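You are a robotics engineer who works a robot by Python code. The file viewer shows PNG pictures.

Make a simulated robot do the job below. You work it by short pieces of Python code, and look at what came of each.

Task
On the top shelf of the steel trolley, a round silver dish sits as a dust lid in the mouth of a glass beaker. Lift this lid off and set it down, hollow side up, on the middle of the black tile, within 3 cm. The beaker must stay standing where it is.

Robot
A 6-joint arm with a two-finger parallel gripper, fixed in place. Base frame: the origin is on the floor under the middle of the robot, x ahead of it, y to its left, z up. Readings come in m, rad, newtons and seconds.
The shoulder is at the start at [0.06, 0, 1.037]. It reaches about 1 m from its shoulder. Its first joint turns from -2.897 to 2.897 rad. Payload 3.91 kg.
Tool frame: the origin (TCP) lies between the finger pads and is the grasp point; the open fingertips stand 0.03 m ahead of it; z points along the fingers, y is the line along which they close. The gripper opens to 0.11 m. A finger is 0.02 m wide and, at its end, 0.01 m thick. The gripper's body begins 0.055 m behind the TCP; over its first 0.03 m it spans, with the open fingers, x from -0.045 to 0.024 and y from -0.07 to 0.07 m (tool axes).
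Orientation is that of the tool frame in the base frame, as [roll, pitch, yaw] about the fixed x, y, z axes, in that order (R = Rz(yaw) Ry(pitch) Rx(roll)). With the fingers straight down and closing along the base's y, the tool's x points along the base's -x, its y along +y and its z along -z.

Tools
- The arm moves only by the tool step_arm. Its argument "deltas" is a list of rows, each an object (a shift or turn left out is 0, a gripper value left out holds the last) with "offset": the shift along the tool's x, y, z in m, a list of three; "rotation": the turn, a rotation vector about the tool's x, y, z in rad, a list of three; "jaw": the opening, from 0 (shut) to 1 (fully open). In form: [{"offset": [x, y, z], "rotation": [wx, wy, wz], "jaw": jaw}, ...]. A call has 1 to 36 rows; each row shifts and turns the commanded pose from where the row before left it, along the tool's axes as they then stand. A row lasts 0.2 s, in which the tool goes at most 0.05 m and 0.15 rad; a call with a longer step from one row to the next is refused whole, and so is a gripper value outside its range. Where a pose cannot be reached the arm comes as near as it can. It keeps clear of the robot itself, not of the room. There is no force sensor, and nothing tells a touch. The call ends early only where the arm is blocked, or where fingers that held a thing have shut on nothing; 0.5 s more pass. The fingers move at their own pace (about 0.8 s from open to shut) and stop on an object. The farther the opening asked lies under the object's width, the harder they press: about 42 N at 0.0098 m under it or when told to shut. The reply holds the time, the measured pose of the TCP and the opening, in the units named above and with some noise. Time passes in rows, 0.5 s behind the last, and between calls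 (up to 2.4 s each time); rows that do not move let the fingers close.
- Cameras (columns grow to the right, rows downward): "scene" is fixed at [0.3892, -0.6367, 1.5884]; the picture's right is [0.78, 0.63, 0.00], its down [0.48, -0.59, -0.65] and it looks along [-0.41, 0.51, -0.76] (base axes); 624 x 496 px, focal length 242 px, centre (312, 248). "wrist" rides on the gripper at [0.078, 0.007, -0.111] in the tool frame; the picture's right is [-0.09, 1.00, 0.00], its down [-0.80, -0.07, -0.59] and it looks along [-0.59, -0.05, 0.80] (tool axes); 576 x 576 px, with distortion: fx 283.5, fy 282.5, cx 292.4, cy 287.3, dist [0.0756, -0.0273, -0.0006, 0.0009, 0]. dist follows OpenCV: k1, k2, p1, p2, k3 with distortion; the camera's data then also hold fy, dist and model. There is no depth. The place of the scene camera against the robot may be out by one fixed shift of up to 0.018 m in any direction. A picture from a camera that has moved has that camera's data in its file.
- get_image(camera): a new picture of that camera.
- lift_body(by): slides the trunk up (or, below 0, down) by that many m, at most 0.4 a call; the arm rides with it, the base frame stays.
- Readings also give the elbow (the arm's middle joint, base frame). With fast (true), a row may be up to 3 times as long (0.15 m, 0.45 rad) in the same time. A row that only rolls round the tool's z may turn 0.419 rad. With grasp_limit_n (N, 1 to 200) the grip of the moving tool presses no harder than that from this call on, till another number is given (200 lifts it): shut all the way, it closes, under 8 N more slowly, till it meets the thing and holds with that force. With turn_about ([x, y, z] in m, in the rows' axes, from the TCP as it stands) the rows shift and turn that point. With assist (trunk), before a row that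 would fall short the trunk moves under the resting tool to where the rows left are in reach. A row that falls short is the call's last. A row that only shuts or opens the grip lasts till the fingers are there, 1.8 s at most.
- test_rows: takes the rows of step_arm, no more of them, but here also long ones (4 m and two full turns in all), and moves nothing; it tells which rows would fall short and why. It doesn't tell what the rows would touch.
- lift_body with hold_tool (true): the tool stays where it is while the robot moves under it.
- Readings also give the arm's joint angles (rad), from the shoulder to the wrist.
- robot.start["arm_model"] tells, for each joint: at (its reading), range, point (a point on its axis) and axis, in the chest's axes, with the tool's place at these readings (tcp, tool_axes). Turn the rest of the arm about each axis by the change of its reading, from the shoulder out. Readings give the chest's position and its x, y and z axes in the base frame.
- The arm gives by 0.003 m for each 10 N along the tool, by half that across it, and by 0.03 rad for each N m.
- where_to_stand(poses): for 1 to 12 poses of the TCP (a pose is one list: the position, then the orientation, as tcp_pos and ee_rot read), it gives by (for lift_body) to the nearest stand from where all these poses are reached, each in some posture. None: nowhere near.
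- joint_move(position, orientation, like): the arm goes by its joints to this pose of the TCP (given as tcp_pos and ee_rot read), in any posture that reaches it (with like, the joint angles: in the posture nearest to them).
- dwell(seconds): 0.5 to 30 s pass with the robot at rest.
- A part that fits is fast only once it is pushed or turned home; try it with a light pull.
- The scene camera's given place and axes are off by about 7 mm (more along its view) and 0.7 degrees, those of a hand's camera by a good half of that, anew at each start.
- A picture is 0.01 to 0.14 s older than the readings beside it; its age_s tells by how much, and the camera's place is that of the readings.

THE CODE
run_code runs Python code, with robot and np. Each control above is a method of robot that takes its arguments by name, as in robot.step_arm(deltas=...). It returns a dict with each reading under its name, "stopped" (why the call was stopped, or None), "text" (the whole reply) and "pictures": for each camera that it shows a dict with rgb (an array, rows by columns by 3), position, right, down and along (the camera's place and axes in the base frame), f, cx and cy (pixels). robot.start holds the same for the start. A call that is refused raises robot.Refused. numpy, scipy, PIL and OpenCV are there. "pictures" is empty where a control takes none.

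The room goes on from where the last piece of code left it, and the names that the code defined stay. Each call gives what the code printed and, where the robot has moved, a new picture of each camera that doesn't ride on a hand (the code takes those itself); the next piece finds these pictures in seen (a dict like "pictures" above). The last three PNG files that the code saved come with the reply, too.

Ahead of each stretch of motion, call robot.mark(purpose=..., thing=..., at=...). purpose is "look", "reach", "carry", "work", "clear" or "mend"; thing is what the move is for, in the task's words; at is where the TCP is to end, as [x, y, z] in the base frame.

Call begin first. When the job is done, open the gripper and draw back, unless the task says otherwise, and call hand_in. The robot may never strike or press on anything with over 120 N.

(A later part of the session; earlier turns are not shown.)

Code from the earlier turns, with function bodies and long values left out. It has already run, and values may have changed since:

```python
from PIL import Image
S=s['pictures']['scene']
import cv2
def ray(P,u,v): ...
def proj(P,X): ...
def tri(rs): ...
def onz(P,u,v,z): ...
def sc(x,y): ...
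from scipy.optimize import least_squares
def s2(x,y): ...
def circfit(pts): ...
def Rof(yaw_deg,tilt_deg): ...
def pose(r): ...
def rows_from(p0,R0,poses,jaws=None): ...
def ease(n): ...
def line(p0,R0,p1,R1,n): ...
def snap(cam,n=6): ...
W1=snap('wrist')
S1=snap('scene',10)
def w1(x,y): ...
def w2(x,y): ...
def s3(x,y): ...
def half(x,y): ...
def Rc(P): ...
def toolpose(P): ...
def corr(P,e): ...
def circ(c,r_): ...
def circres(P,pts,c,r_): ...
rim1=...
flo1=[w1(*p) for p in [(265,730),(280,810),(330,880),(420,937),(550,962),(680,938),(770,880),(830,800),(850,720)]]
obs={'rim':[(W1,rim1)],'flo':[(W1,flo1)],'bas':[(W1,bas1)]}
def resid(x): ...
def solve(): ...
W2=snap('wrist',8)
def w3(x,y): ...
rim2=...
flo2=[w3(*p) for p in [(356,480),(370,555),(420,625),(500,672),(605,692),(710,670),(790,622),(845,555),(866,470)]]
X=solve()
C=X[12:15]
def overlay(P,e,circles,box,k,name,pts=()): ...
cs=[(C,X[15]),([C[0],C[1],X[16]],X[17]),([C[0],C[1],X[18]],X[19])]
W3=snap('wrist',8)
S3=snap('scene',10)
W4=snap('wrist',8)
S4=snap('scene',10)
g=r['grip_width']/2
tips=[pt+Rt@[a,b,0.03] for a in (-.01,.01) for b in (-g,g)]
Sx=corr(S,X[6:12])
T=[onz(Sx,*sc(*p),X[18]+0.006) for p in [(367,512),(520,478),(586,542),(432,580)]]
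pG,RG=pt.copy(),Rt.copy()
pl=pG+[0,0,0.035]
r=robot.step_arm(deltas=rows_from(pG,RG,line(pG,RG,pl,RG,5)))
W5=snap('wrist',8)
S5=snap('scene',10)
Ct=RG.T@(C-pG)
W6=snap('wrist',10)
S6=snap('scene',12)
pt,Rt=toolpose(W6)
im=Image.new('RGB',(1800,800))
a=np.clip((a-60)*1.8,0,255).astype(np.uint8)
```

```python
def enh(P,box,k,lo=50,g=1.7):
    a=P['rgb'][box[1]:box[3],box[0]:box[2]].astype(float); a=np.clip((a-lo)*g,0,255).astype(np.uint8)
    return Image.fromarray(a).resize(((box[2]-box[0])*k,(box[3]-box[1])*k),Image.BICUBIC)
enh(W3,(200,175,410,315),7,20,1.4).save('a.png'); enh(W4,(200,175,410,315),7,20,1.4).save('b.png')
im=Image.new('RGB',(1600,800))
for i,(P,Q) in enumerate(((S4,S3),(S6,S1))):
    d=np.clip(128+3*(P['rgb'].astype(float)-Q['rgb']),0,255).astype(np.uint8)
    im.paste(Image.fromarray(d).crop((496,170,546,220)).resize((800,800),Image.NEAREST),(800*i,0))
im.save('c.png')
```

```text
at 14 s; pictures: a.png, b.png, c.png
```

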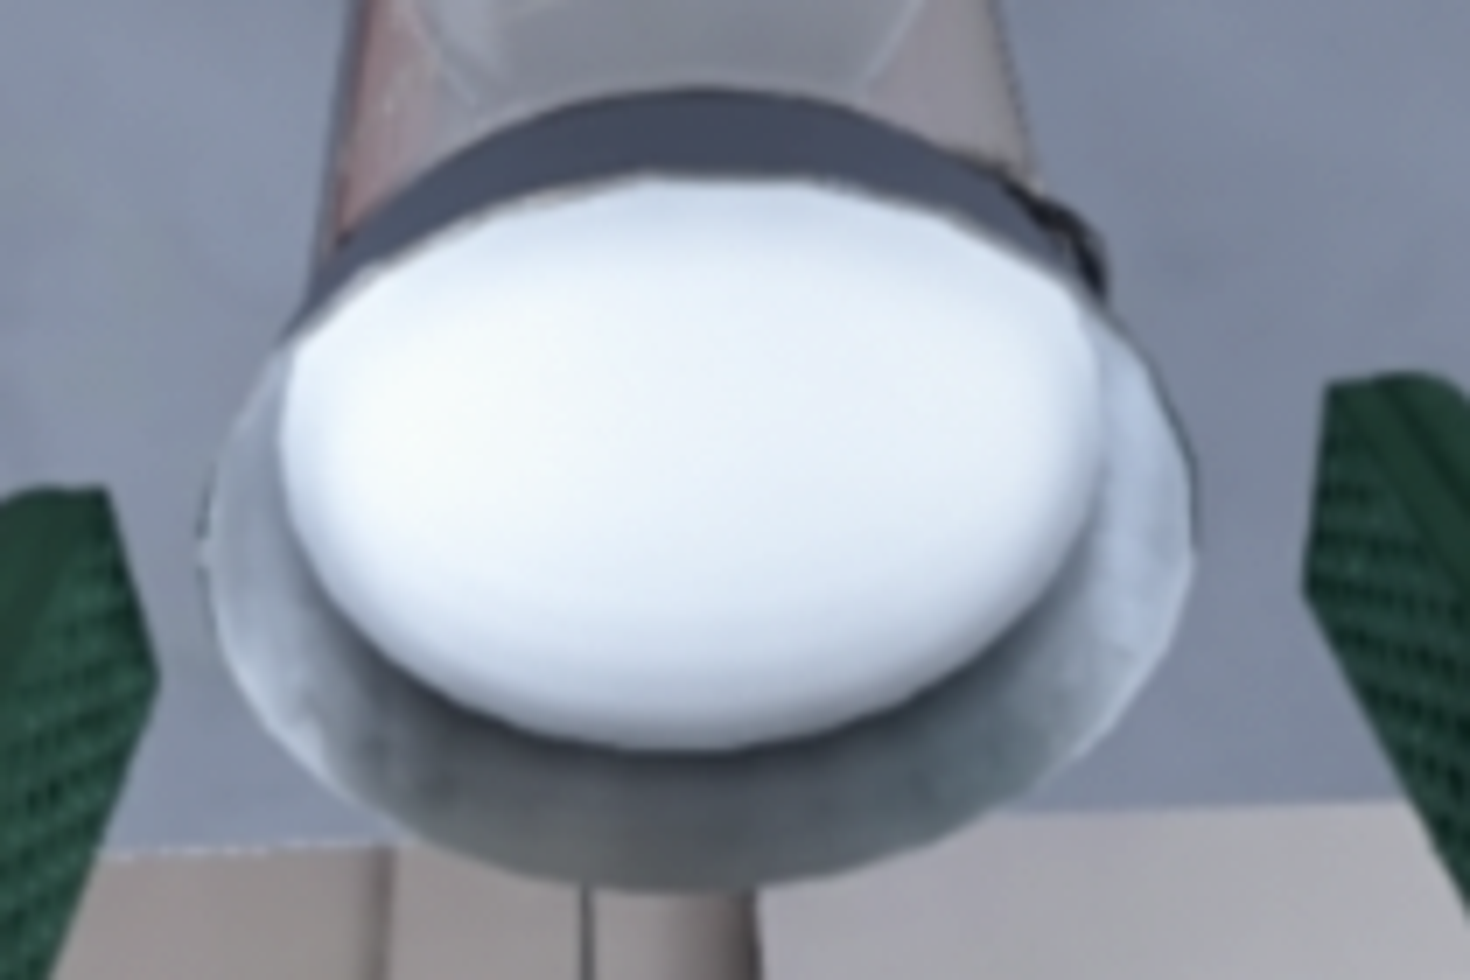

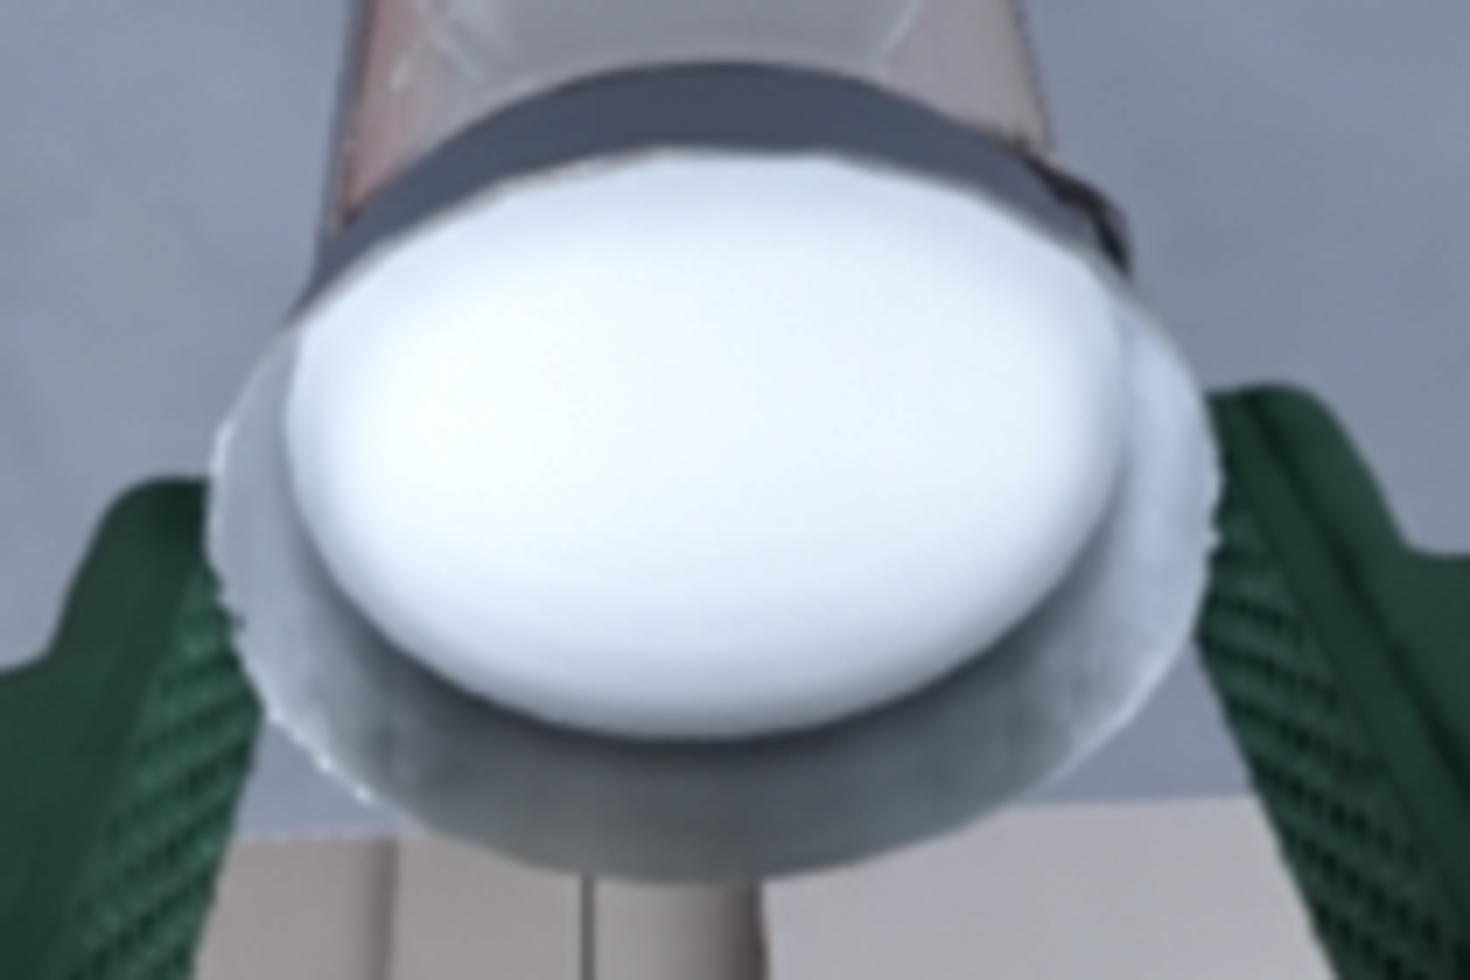

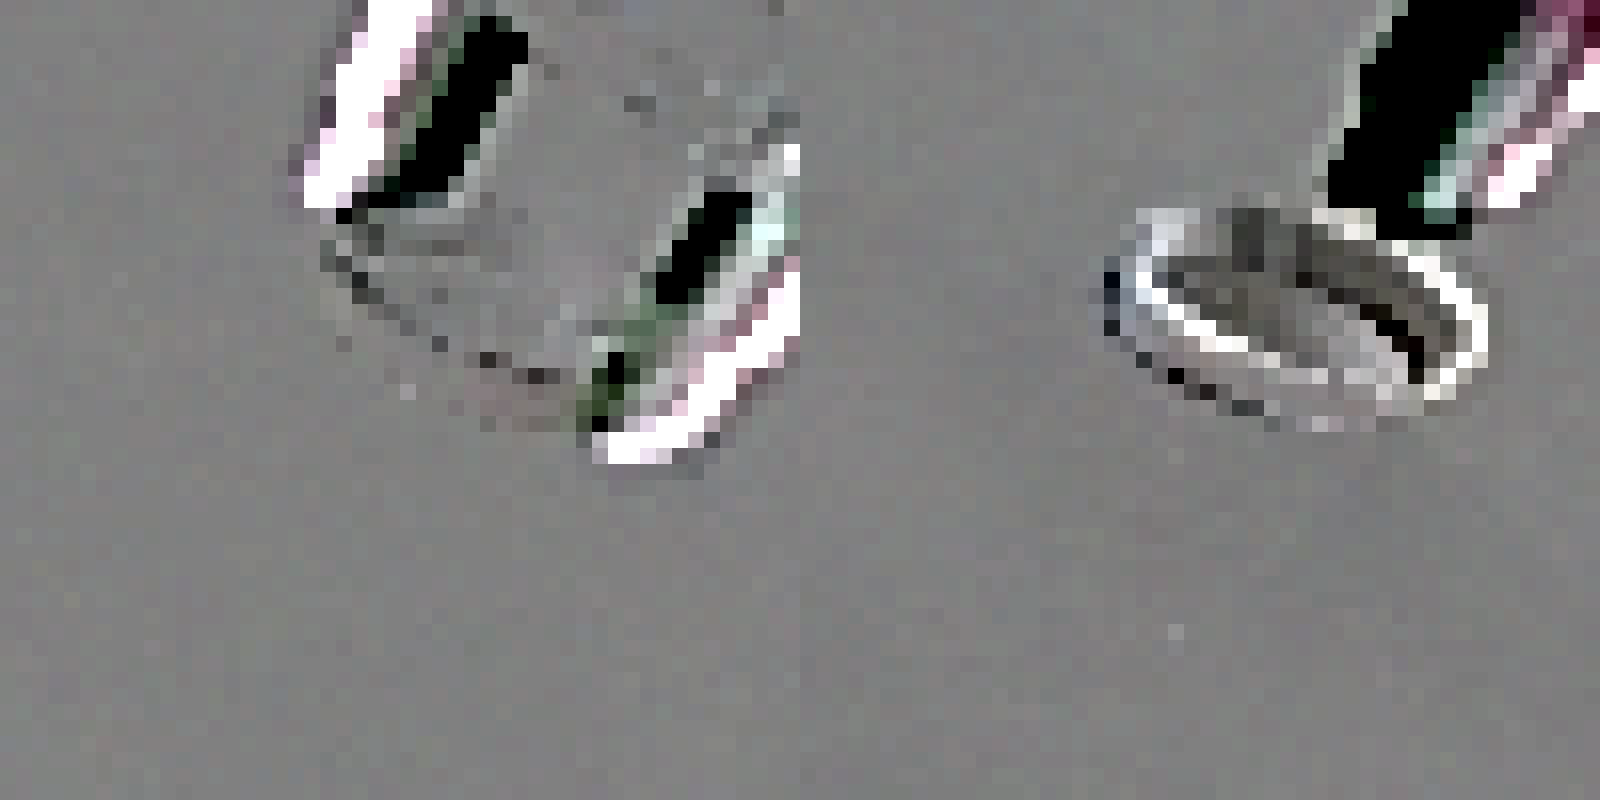

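```python
def w7(x,y): return (200+x/7-0.5,175+y/7-0.5)
def w8(x,y): return (220+x/8-0.5,130+y/8-0.5)
def w5(x,y,y0): return (180+x/5-0.5,y0+y/5-0.5)
rim3=[w7(*p) for p in [(196,540),(218,435),(275,345),(365,268),(490,210),(645,174),(810,177),(950,215),(1070,280),(1150,365),(1196,460),(1196,565),(1155,680),(1075,770),(950,845),(820,882),(690,895),(550,882),(420,840),(310,768),(230,665)]]
flo3=[w7(*p) for p in [(278,440),(300,550),(370,650),(500,722),(690,752),(860,720),(980,650),(1070,545),(1102,430)]]
bas3=[w5(*p,100) for p in [(430,150),(480,112),(530,95),(580,90),(640,99),(700,128),(745,175)]]
bas6=[w5(*p,80) for p in [(420,148),(470,100),(520,76),(575,68),(640,80),(700,115),(742,170)]]
obs['rim'].append((W3,rim3)); obs['flo'].append((W3,flo3)); obs['bas']+= [(W3,bas3),(W6,bas6)]
X=solve(); C=X[12:15]
rim4=[w7(*p) for p in [(205,510),(218,425),(280,330),(375,250),(500,186),(660,146),(825,150),(975,190),(1095,260),(1180,345),(1222,460),(1200,620),(1135,715),(1040,790),(900,855),(700,886),(530,868),(365,800),(268,718)]]
rim6=[w8(*p) for p in [(100,550),(100,655),(140,410),(235,292),(350,200),(490,145),(660,125),(820,150),(950,215),(1060,315),(1135,450),(1160,560),(1140,680),(1095,785),(1000,885),(900,955),(640,1032),(385,998),(260,910),(140,775)]]
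flo6=[w8(*p) for p in [(183,490),(205,640),(280,760),(400,845),(640,890),(880,815),(990,700),(1048,560),(1050,470)]]
def tiltres(P,pts,c,n,r_):
    out=[]
    for u,v in pts:
        def f(a,b):
            o,d=ray(P,a,b); return np.linalg.norm(o+d*((c-o)@n)/(d@n)-c)-r_
        f0=f(u,v); out.append(f0/(np.hypot(f(u+.5,v)-f0,f(u,v+.5)-f0)*2))
    return np.array(out)
def fitdish(P,rim,flo=None,c0=None):
    Q=corr(P,X[:6])
    def f(x):
        n=np.array([x[3],x[4],1]); n/=np.linalg.norm(n)
        o=[tiltres(Q,rim,x[:3],n,X[15])]
        if flo: o.append(tiltres(Q,flo,x[:3]-n*(X[14]-X[16]),n,X[17]))
        return np.concatenate(o)
    s_=least_squares(f,np.r_[C if c0 is None else c0,0,0],x_scale=0.01); p_,R_=toolpose(P)
    print(s_.x.round(4),'rms',np.sqrt(np.mean(s_.fun**2)).round(2),'in tool',(R_.T@(s_.x[:3]-p_)).round(4)); return s_.x
for a in ((W1,rim1,flo1),(W2,rim2,flo2),(W3,rim3,flo3),(W4,rim4),(W6,rim6)): fitdish(*a)
d6=fitdish(W6,rim6,flo6)
overlay(S6,X[6:12],[(d6[:3],X[15])],(500,160,560,220),18,'s.png')
```

```text
ew [-0.0021 -0.0003 -0.0053 -0.0017 -0.0158 -0.0001] [0.0004 0.0004 0.0008 0.0015 0.0018 0.0026]
es [ 0.0011 -0.0015  0.0065 -0.0086  0.0039 -0.005 ] [0.0061 0.0062 0.006  0.0048 0.0045 0.0043]
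c [0.5566 0.5919 0.9815] [0.0006 0.0007 0.0009]
rr zf rf zsh rb wt [0.0393 0.9681 0.0342 0.8726 0.0329 0.9493] [0.0002 0.001  0.0003 0.0016 0.0005 0.0318]
50.15472394413845 [-0.3 -0.1 -0.2 -0.2 -0.   0.2  0.1  0.4  0.3 -0.2 -1.8 -0.9  0.3 -0.
 -0.1 -0.1  0.5 -0.5  0.  -0.7]
[ 5.555e-01  5.909e-01  9.832e-01 -2.700e-03  7.000e-04] rms 0.32 in tool [-0.0442 -0.0037  0.1147]
[ 0.5565  0.5926  0.9808 -0.0071  0.0119] rms 0.37 in tool [-0.0001  0.0012  0.0535]
[ 0.5567  0.5916  0.9816 -0.0017  0.0027] rms 0.42 in tool [-0.0006 -0.0012  0.0213]
[ 0.5559  0.592   0.9806 -0.0037  0.0049] rms 0.26 in tool [0.0016 0.0001 0.0194]
[5.524e-01 5.885e-01 9.817e-01 9.000e-04 7.200e-03] rms 0.43 in tool [ 0.0156 -0.0005  0.0506]
[ 0.5525  0.5886  0.9816 -0.0049  0.004 ] rms 0.42 in tool [ 0.0155 -0.0005  0.0507]
at 14 s; pictures: s.png
```

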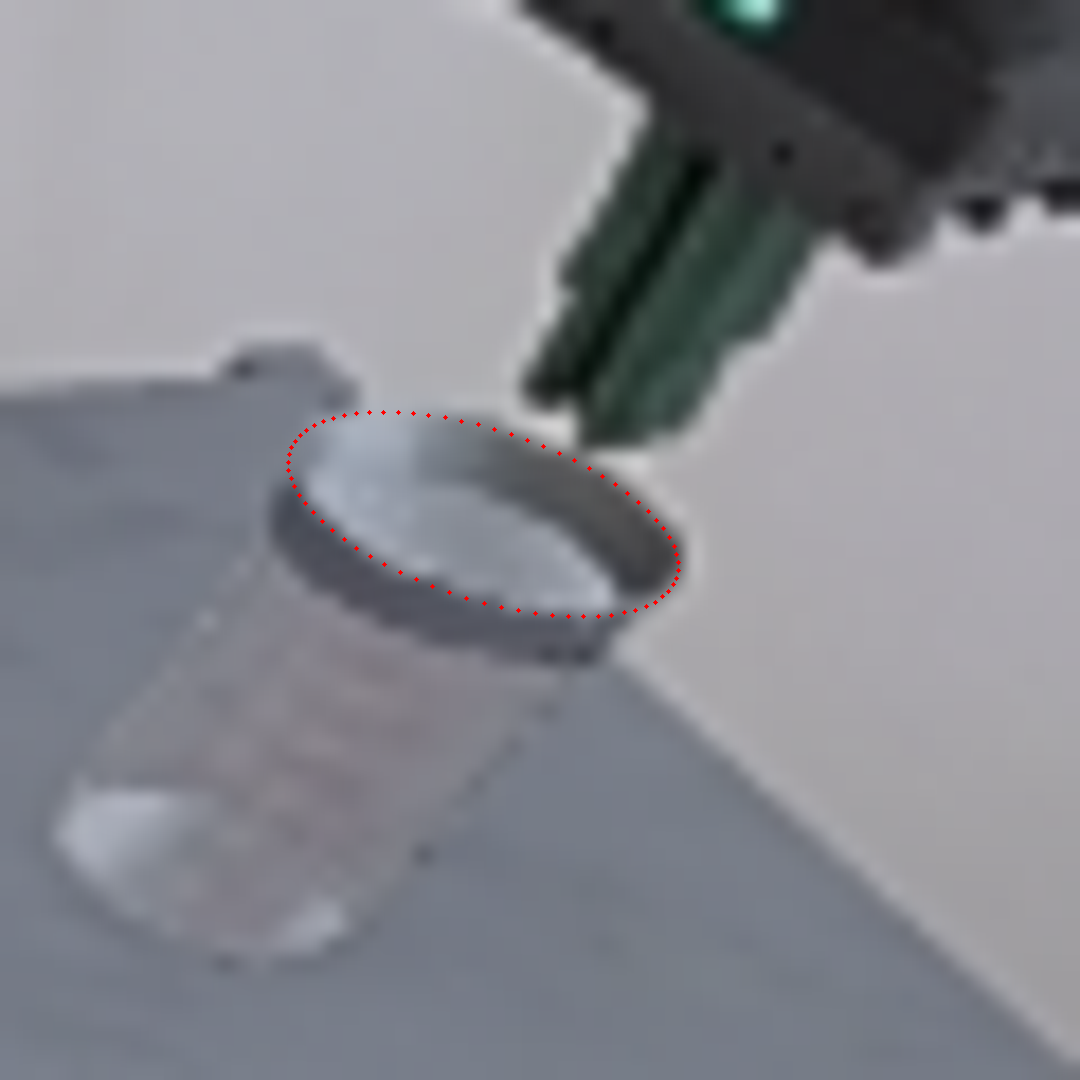

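```python
pt,Rt=toolpose(W6)
C2=d6[:3].copy()
pg=C2-0.0195*Rt[:,2]
robot.mark(purpose='mend',thing='silver dish lid',at=pg.round(3).tolist())
rows=[{'jaw':0.9}]+rows_from(pt,Rt,line(pt,Rt,pg,Rt,5))
r=robot.step_arm(deltas=rows,grasp_limit_n=200)
print(r['text'],pg)
W7=snap('wrist',10); S7=snap('scene',10)
pt,Rt=toolpose(W7); g=r['grip_width']/2; tips=[pt+Rt@[a,b,0.03] for a in (-.01,.01) for b in (-g,g)]
overlay(W7,X[:6],[(pt+Rt@[0,0,0.0195],X[15])],(200,165,410,315),7,'w.png',tips)
Image.fromarray(S7['rgb']).crop((490,130,580,220)).resize((1080,1080),Image.BICUBIC).save('s.png')
print(pt,Rt.T@(C2-pt))
```

```text
time_s: 16.1
tcp_pos: [0.5499, 0.5847, 1.0002]
ee_rot: [3.136, 0.247, -2.304]
grip_width: 0.0989
joint angles: [-0.965, 1.072, 0.0, 0.602, -0.028, 1.22, 0.136]
elbow: [0.261, 0.2897, 1.2865]
joints allow a turn about the tool's z of: [2.793, -3.142]
trunk travel left (down, up): [-0.452, 0.088]
chest position: [0.0014, 0.0023, 1.0365]
chest axes: [[1.0, 0.0, -0.0011], [0.0, 1.0, -0.0021], [0.0011, 0.0021, 1.0]] [0.54941494 0.58499741 1.00056553]
[0.54986317 0.58368133 1.00042838] [-0.00063248  0.00123002  0.01953883]
at 16 s; pictures: scene, w.png, s.png
```

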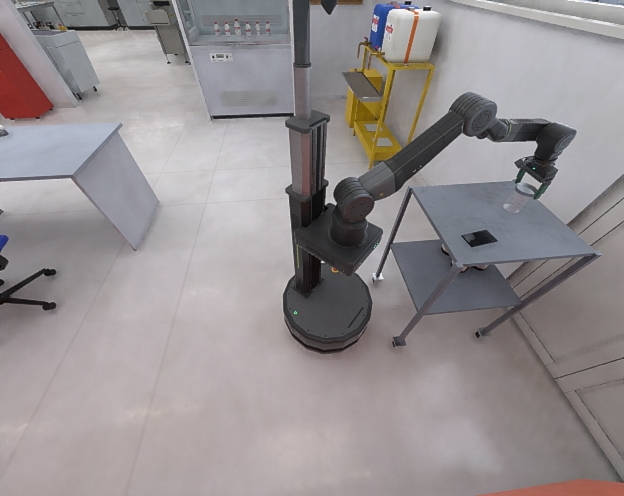

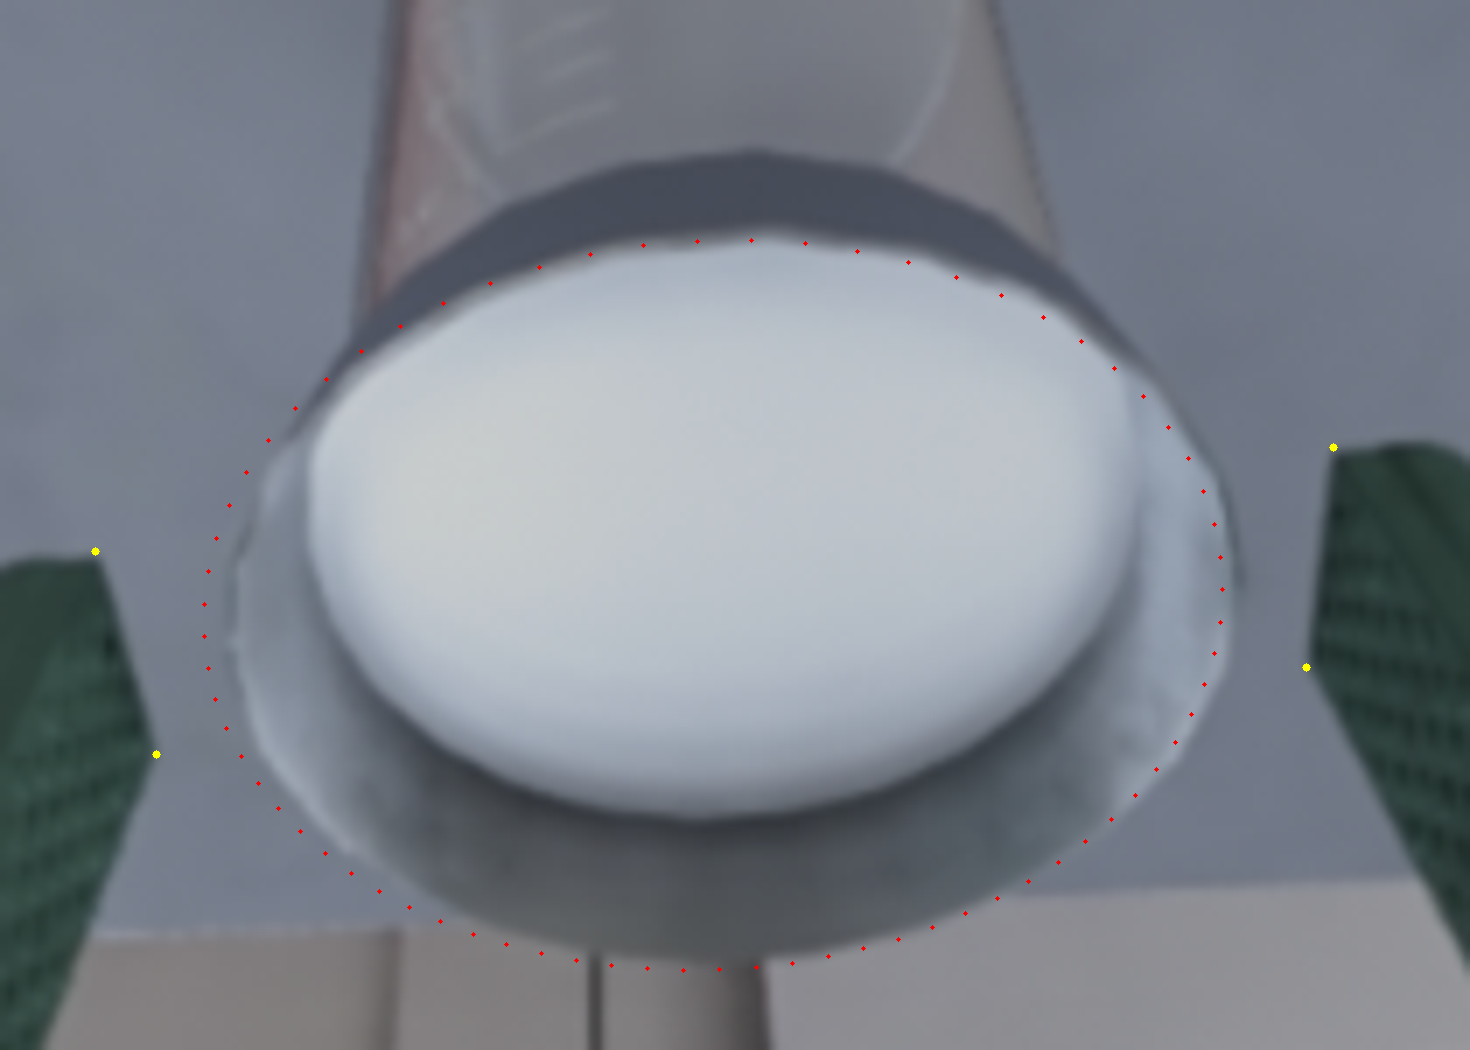

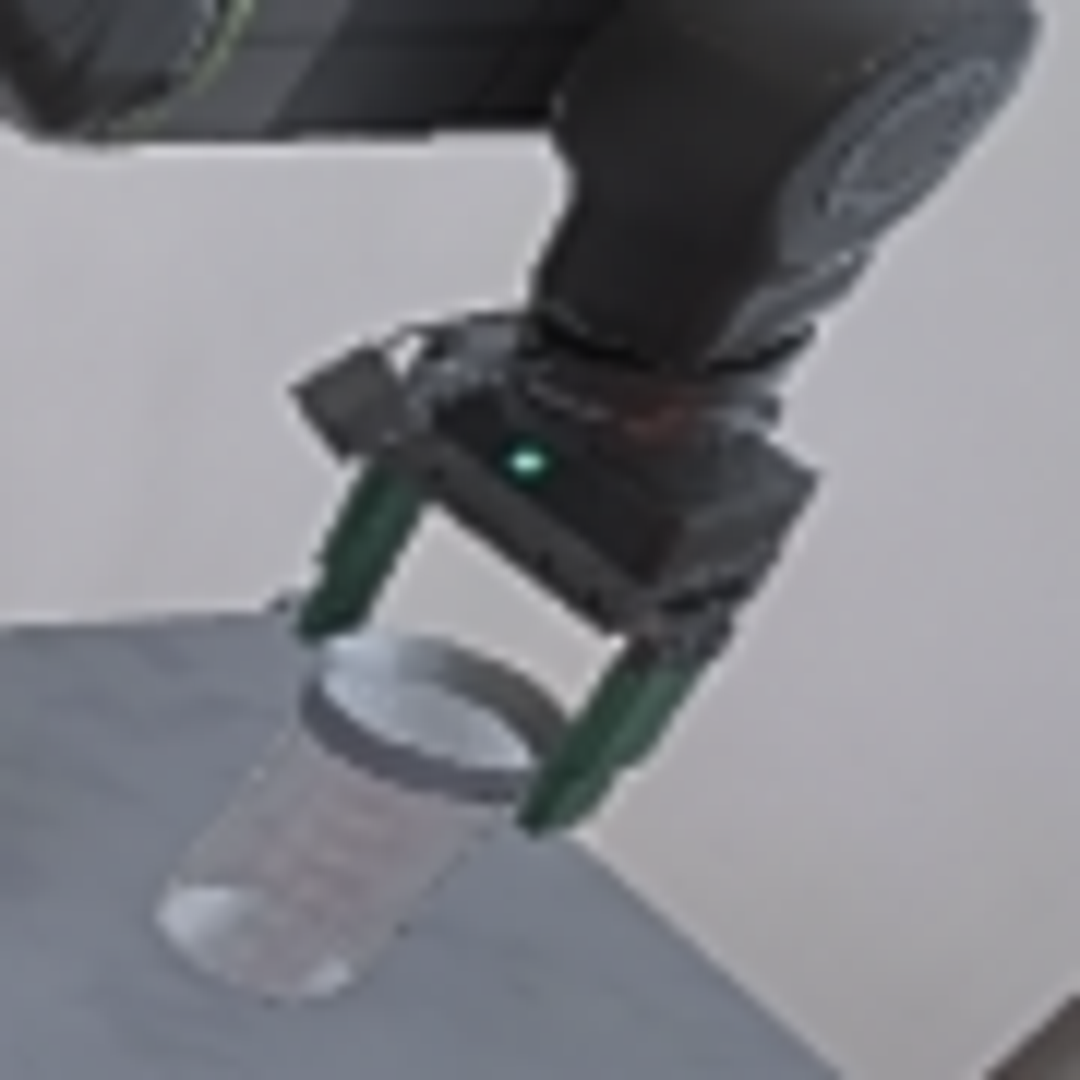

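```python
r=robot.step_arm(deltas=[{'offset':[0.0003,0.0013,0],'jaw':0.78},{'jaw':0.667},{},{}])
print(r['text'])
W8=snap('wrist',10); S8=snap('scene',10)
pt,Rt=toolpose(W8); g=r['grip_width']/2; tips=[pt+Rt@[a,b,0.03] for a in (-.01,.01) for b in (-g,g)]
overlay(W8,X[:6],[(pt+Rt@[0,0,0.0195],X[15])],(200,165,410,315),7,'w.png',tips)
Image.fromarray(S8['rgb']).crop((490,130,580,220)).resize((1080,1080),Image.BICUBIC).save('s.png')
print(pt,Rt.T@(C2-pt))
```

```text
time_s: 17.2
tcp_pos: [0.549, 0.5859, 1.0003]
ee_rot: [3.136, 0.245, -2.304]
grip_width: 0.0731
joint angles: [-0.969, 1.072, 0.0, 0.604, -0.028, 1.22, 0.138]
elbow: [0.261, 0.2897, 1.2865]
joints allow a turn about the tool's z of: [2.793, -3.142]
trunk travel left (down, up): [-0.452, 0.088]
chest position: [0.0014, 0.0023, 1.0365]
chest axes: [[1.0, 0.0, -0.001], [0.0, 1.0, -0.0021], [0.001, 0.0021, 1.0]]
[0.54878979 0.58457763 0.99864091] [-0.00119375 -0.00010752  0.01780758]
at 17 s; pictures: scene, w.png, s.png
```

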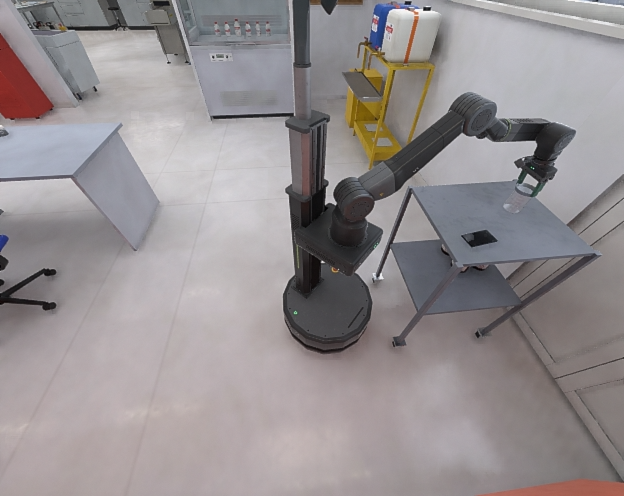

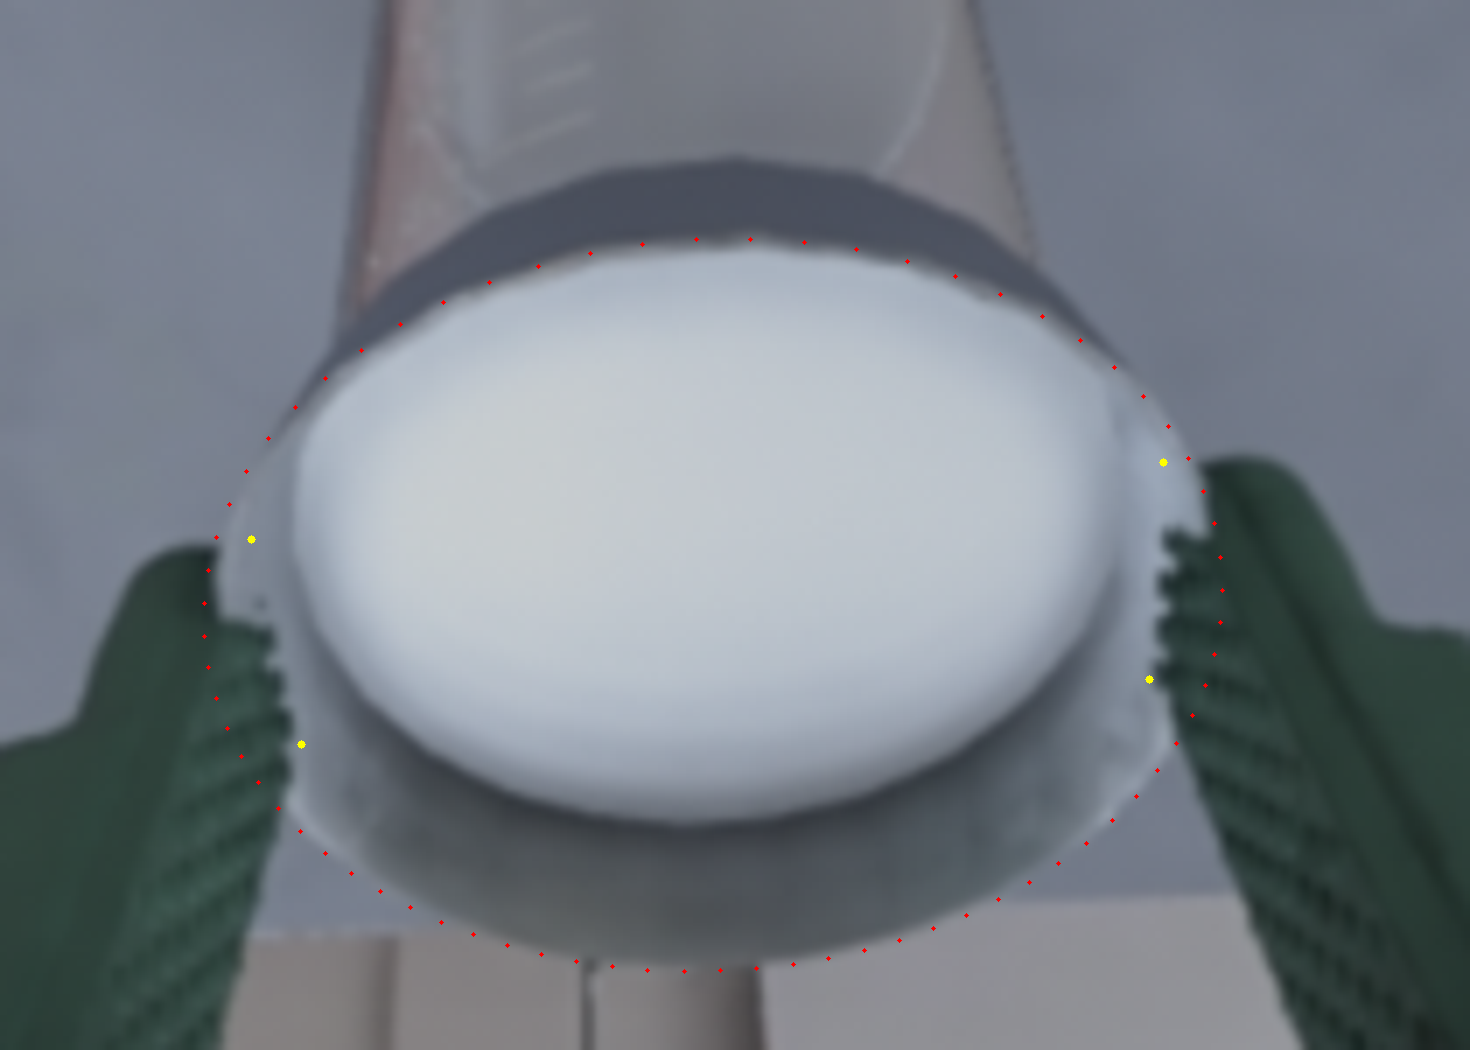

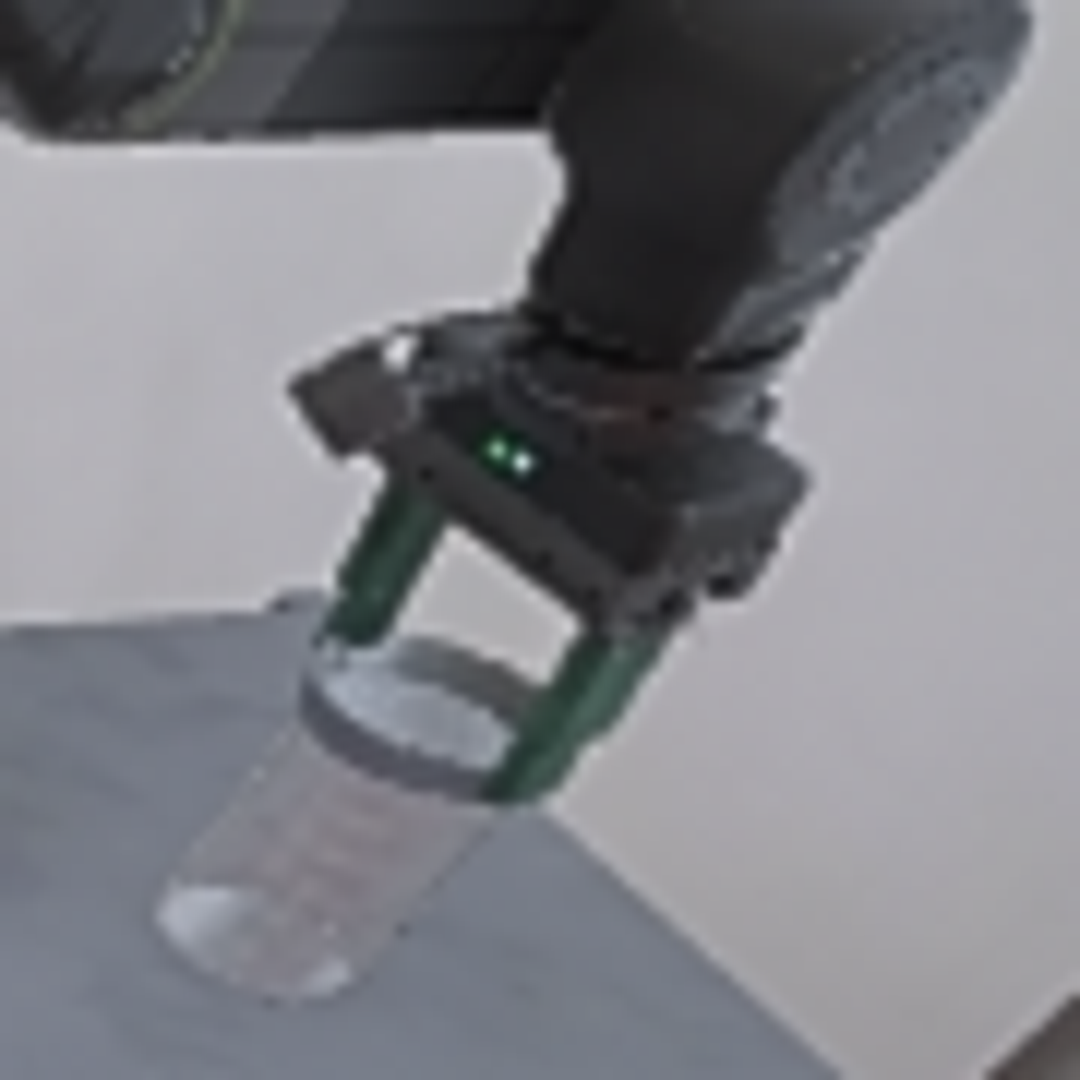

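```python
def shift(A,B,box):
    a=cv2.cvtColor(A['rgb'],cv2.COLOR_RGB2GRAY).astype(np.float32); b=cv2.cvtColor(B['rgb'],cv2.COLOR_RGB2GRAY).astype(np.float32)
    k=10;m=6
    ta=cv2.resize(a[box[1]:box[3],box[0]:box[2]],None,fx=k,fy=k,interpolation=cv2.INTER_CUBIC)
    tb=cv2.resize(b[box[1]-m:box[3]+m,box[0]-m:box[2]+m],None,fx=k,fy=k,interpolation=cv2.INTER_CUBIC)
    res=cv2.matchTemplate(tb,ta,cv2.TM_CCOEFF_NORMED); _,mx,_,loc=cv2.minMaxLoc(res); return round(loc[0]/k-m,2),round(loc[1]/k-m,2),round(mx,3)
for n,b in dict(beakerbase=(255,108,340,145),beakermid=(245,150,355,180),dishnear=(270,184,340,210),dishfar=(262,265,345,292),far=(245,294,385,316)).items(): print(n,shift(W7,W8,b))
for n,b in dict(beakerbase=(255,108,340,145),beakermid=(245,150,355,180),dishnear=(270,184,340,210),dishfar=(262,265,345,292)).items(): print('first',n,shift(W3,W4,b))
d=np.clip(128+3*(S8['rgb'].astype(float)-S7['rgb']),0,255).astype(np.uint8)
Image.fromarray(d).crop((496,170,546,220)).resize((800,800),Image.NEAREST).save('c.png')
im=Image.new('RGB',(1680,900)); im.paste(enh(W7,(200,95,410,320),4,20,1.3),(0,0)); im.paste(enh(W8,(200,95,410,320),4,20,1.3),(840,0)); im.save('a.png')
print(robot.get_image(camera='wrist').keys())
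```

```text
beakerbase (-2.2, 1.9, 0.995)
beakermid (-2.1, 1.7, 0.978)
dishnear (-2.9, 1.0, 0.998)
dishfar (-1.9, 0.8, 0.999)
far (-1.7, 0.9, 0.875)
first beakerbase (1.7, -4.7, 0.994)
first beakermid (1.5, -4.8, 0.956)
first dishnear (2.4, -3.7, 0.998)
first dishfar (2.0, -1.5, 0.998)
dict_keys(['stopped', 'text', 'taken', 'pictures'])
at 17 s; pictures: c.png, a.png
```

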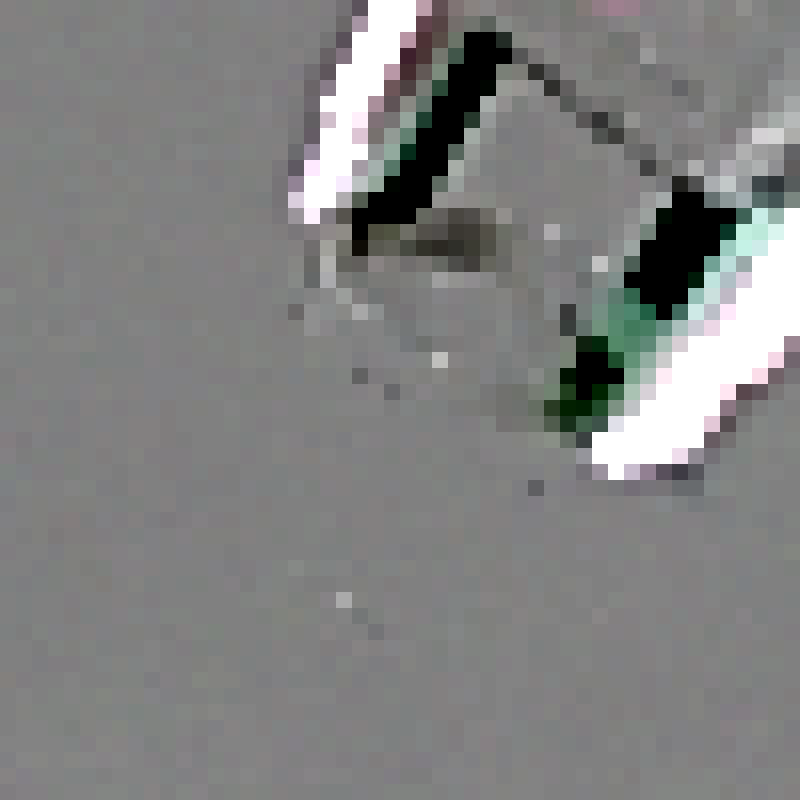

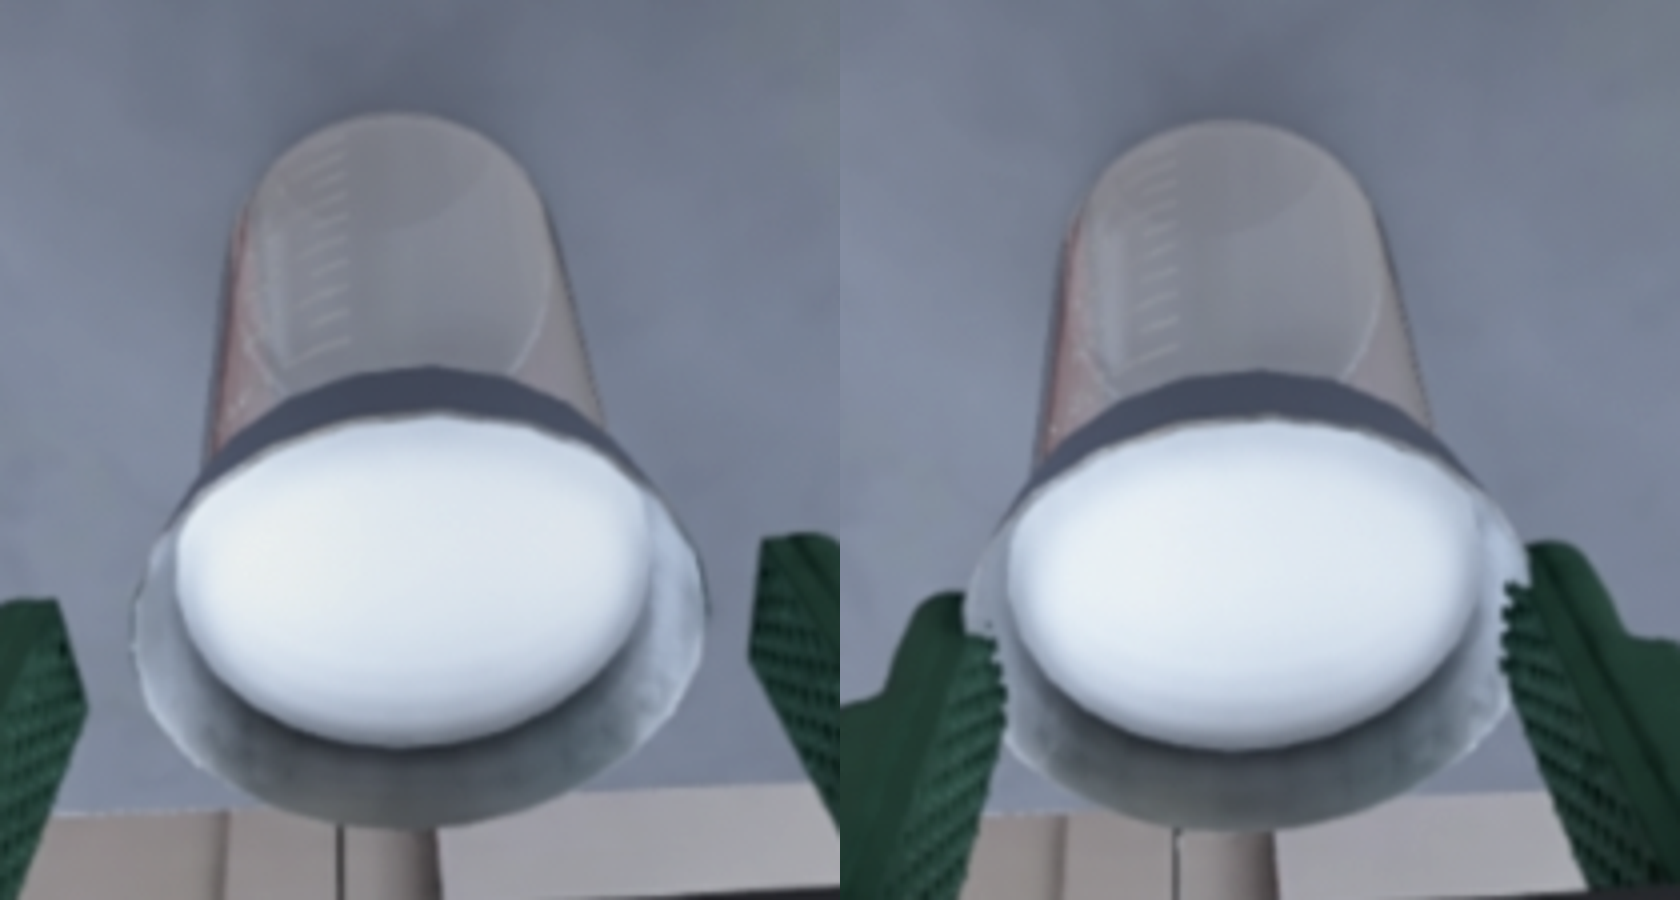

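```python
def edges(P,rowsL=range(250,262),rowsR=range(236,248)):
    a=P['rgb'].astype(float); out=[]
    for rs,sgn in ((rowsL,1),(rowsR,-1)):
        ys=[]
        for v in rs:
            line_=a[v,:,0]+a[v,:,2]; us=np.arange(140,300) if sgn==1 else np.arange(470,305,-1)
            l=line_[us]; i=np.argmax(l<150); bg=l[i-6:i-3].mean(); fg=l[i+3:i+5].mean(); t=(bg+fg)/2
            j=i-4+np.argmax(l[i-4:]<t); u=us[j-1]+sgn*(l[j-1]-t)/(l[j-1]-l[j])
            Q=corr(P,X[:6]); o,d=ray(Q,u,v); p_,R_=toolpose(P); o=R_.T@(o-p_); d=R_.T@d; q=o+d*(0.01-o[0])/d[0]; ys.append(q[1:])
        ys=np.array(ys); out.append(np.polyval(np.polyfit(ys[:,1],ys[:,0],1),0.021))
    return np.round(out,5),round(out[1]-out[0],5)
for n,P in (('W2 .110',W2),('W3 .099',W3),('W7 .099',W7),('W4',W4),('W8 .0734',W8)): print(n,edges(P))
```

```text
W2 .110 (array([-0.06347,  0.06418]), np.float64(0.12764))
W3 .099 (array([-0.05747,  0.05813]), np.float64(0.1156))
W7 .099 (array([-0.05798,  0.05865]), np.float64(0.11663))
W4 (array([-0.04738,  0.04802]), np.float64(0.0954))
W8 .0734 (array([-0.04538,  0.046  ]), np.float64(0.09137))
at 17 s; pictures: none, as the robot has not moved
```

```python
pG=np.array([0.5489,0.5852,0.9997]); RG=toolpose(W8)[1]
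pl=pG+[0,0,0.018]
robot.mark(purpose='carry',thing='silver dish lid',at=pl.round(3).tolist())
r=robot.step_arm(deltas=rows_from(pG,RG,line(pG,RG,pl,RG,5)))
print(r['text'])
W9=snap('wrist',8); S9=snap('scene',10)
pt,Rt=toolpose(W9)
overlay(W9,X[:6],[(pt+Rt@[0,0,0.0195],X[15])],(180,80,430,340),5,'w.png')
Image.fromarray(S9['rgb']).crop((490,130,580,220)).resize((1080,1080),Image.BICUBIC).save('s.png')
print(edges(W9),shift(W8,W9,(270,184,340,210)),shift(W8,W9,(262,265,345,292)))
```

```text
time_s: 18.5
tcp_pos: [0.5483, 0.5829, 1.0186]
ee_rot: [3.136, 0.245, -2.304]
grip_width: 0.0731
joint angles: [-0.967, 1.058, 0.0, 0.578, -0.028, 1.262, 0.136]
elbow: [0.2601, 0.2905, 1.2912]
joints allow a turn about the tool's z of: [2.793, -3.142]
trunk travel left (down, up): [-0.452, 0.088]
chest position: [0.0014, 0.0023, 1.0365]
chest axes: [[1.0, 0.0, -0.001], [0.0, 1.0, -0.0021], [0.001, 0.0021, 1.0]]
(array([-0.04538,  0.04601]), np.float64(0.09139)) (-0.2, 0.1, 0.948) (0.0, -0.1, 1.0)
at 19 s; pictures: scene, w.png, s.png
```

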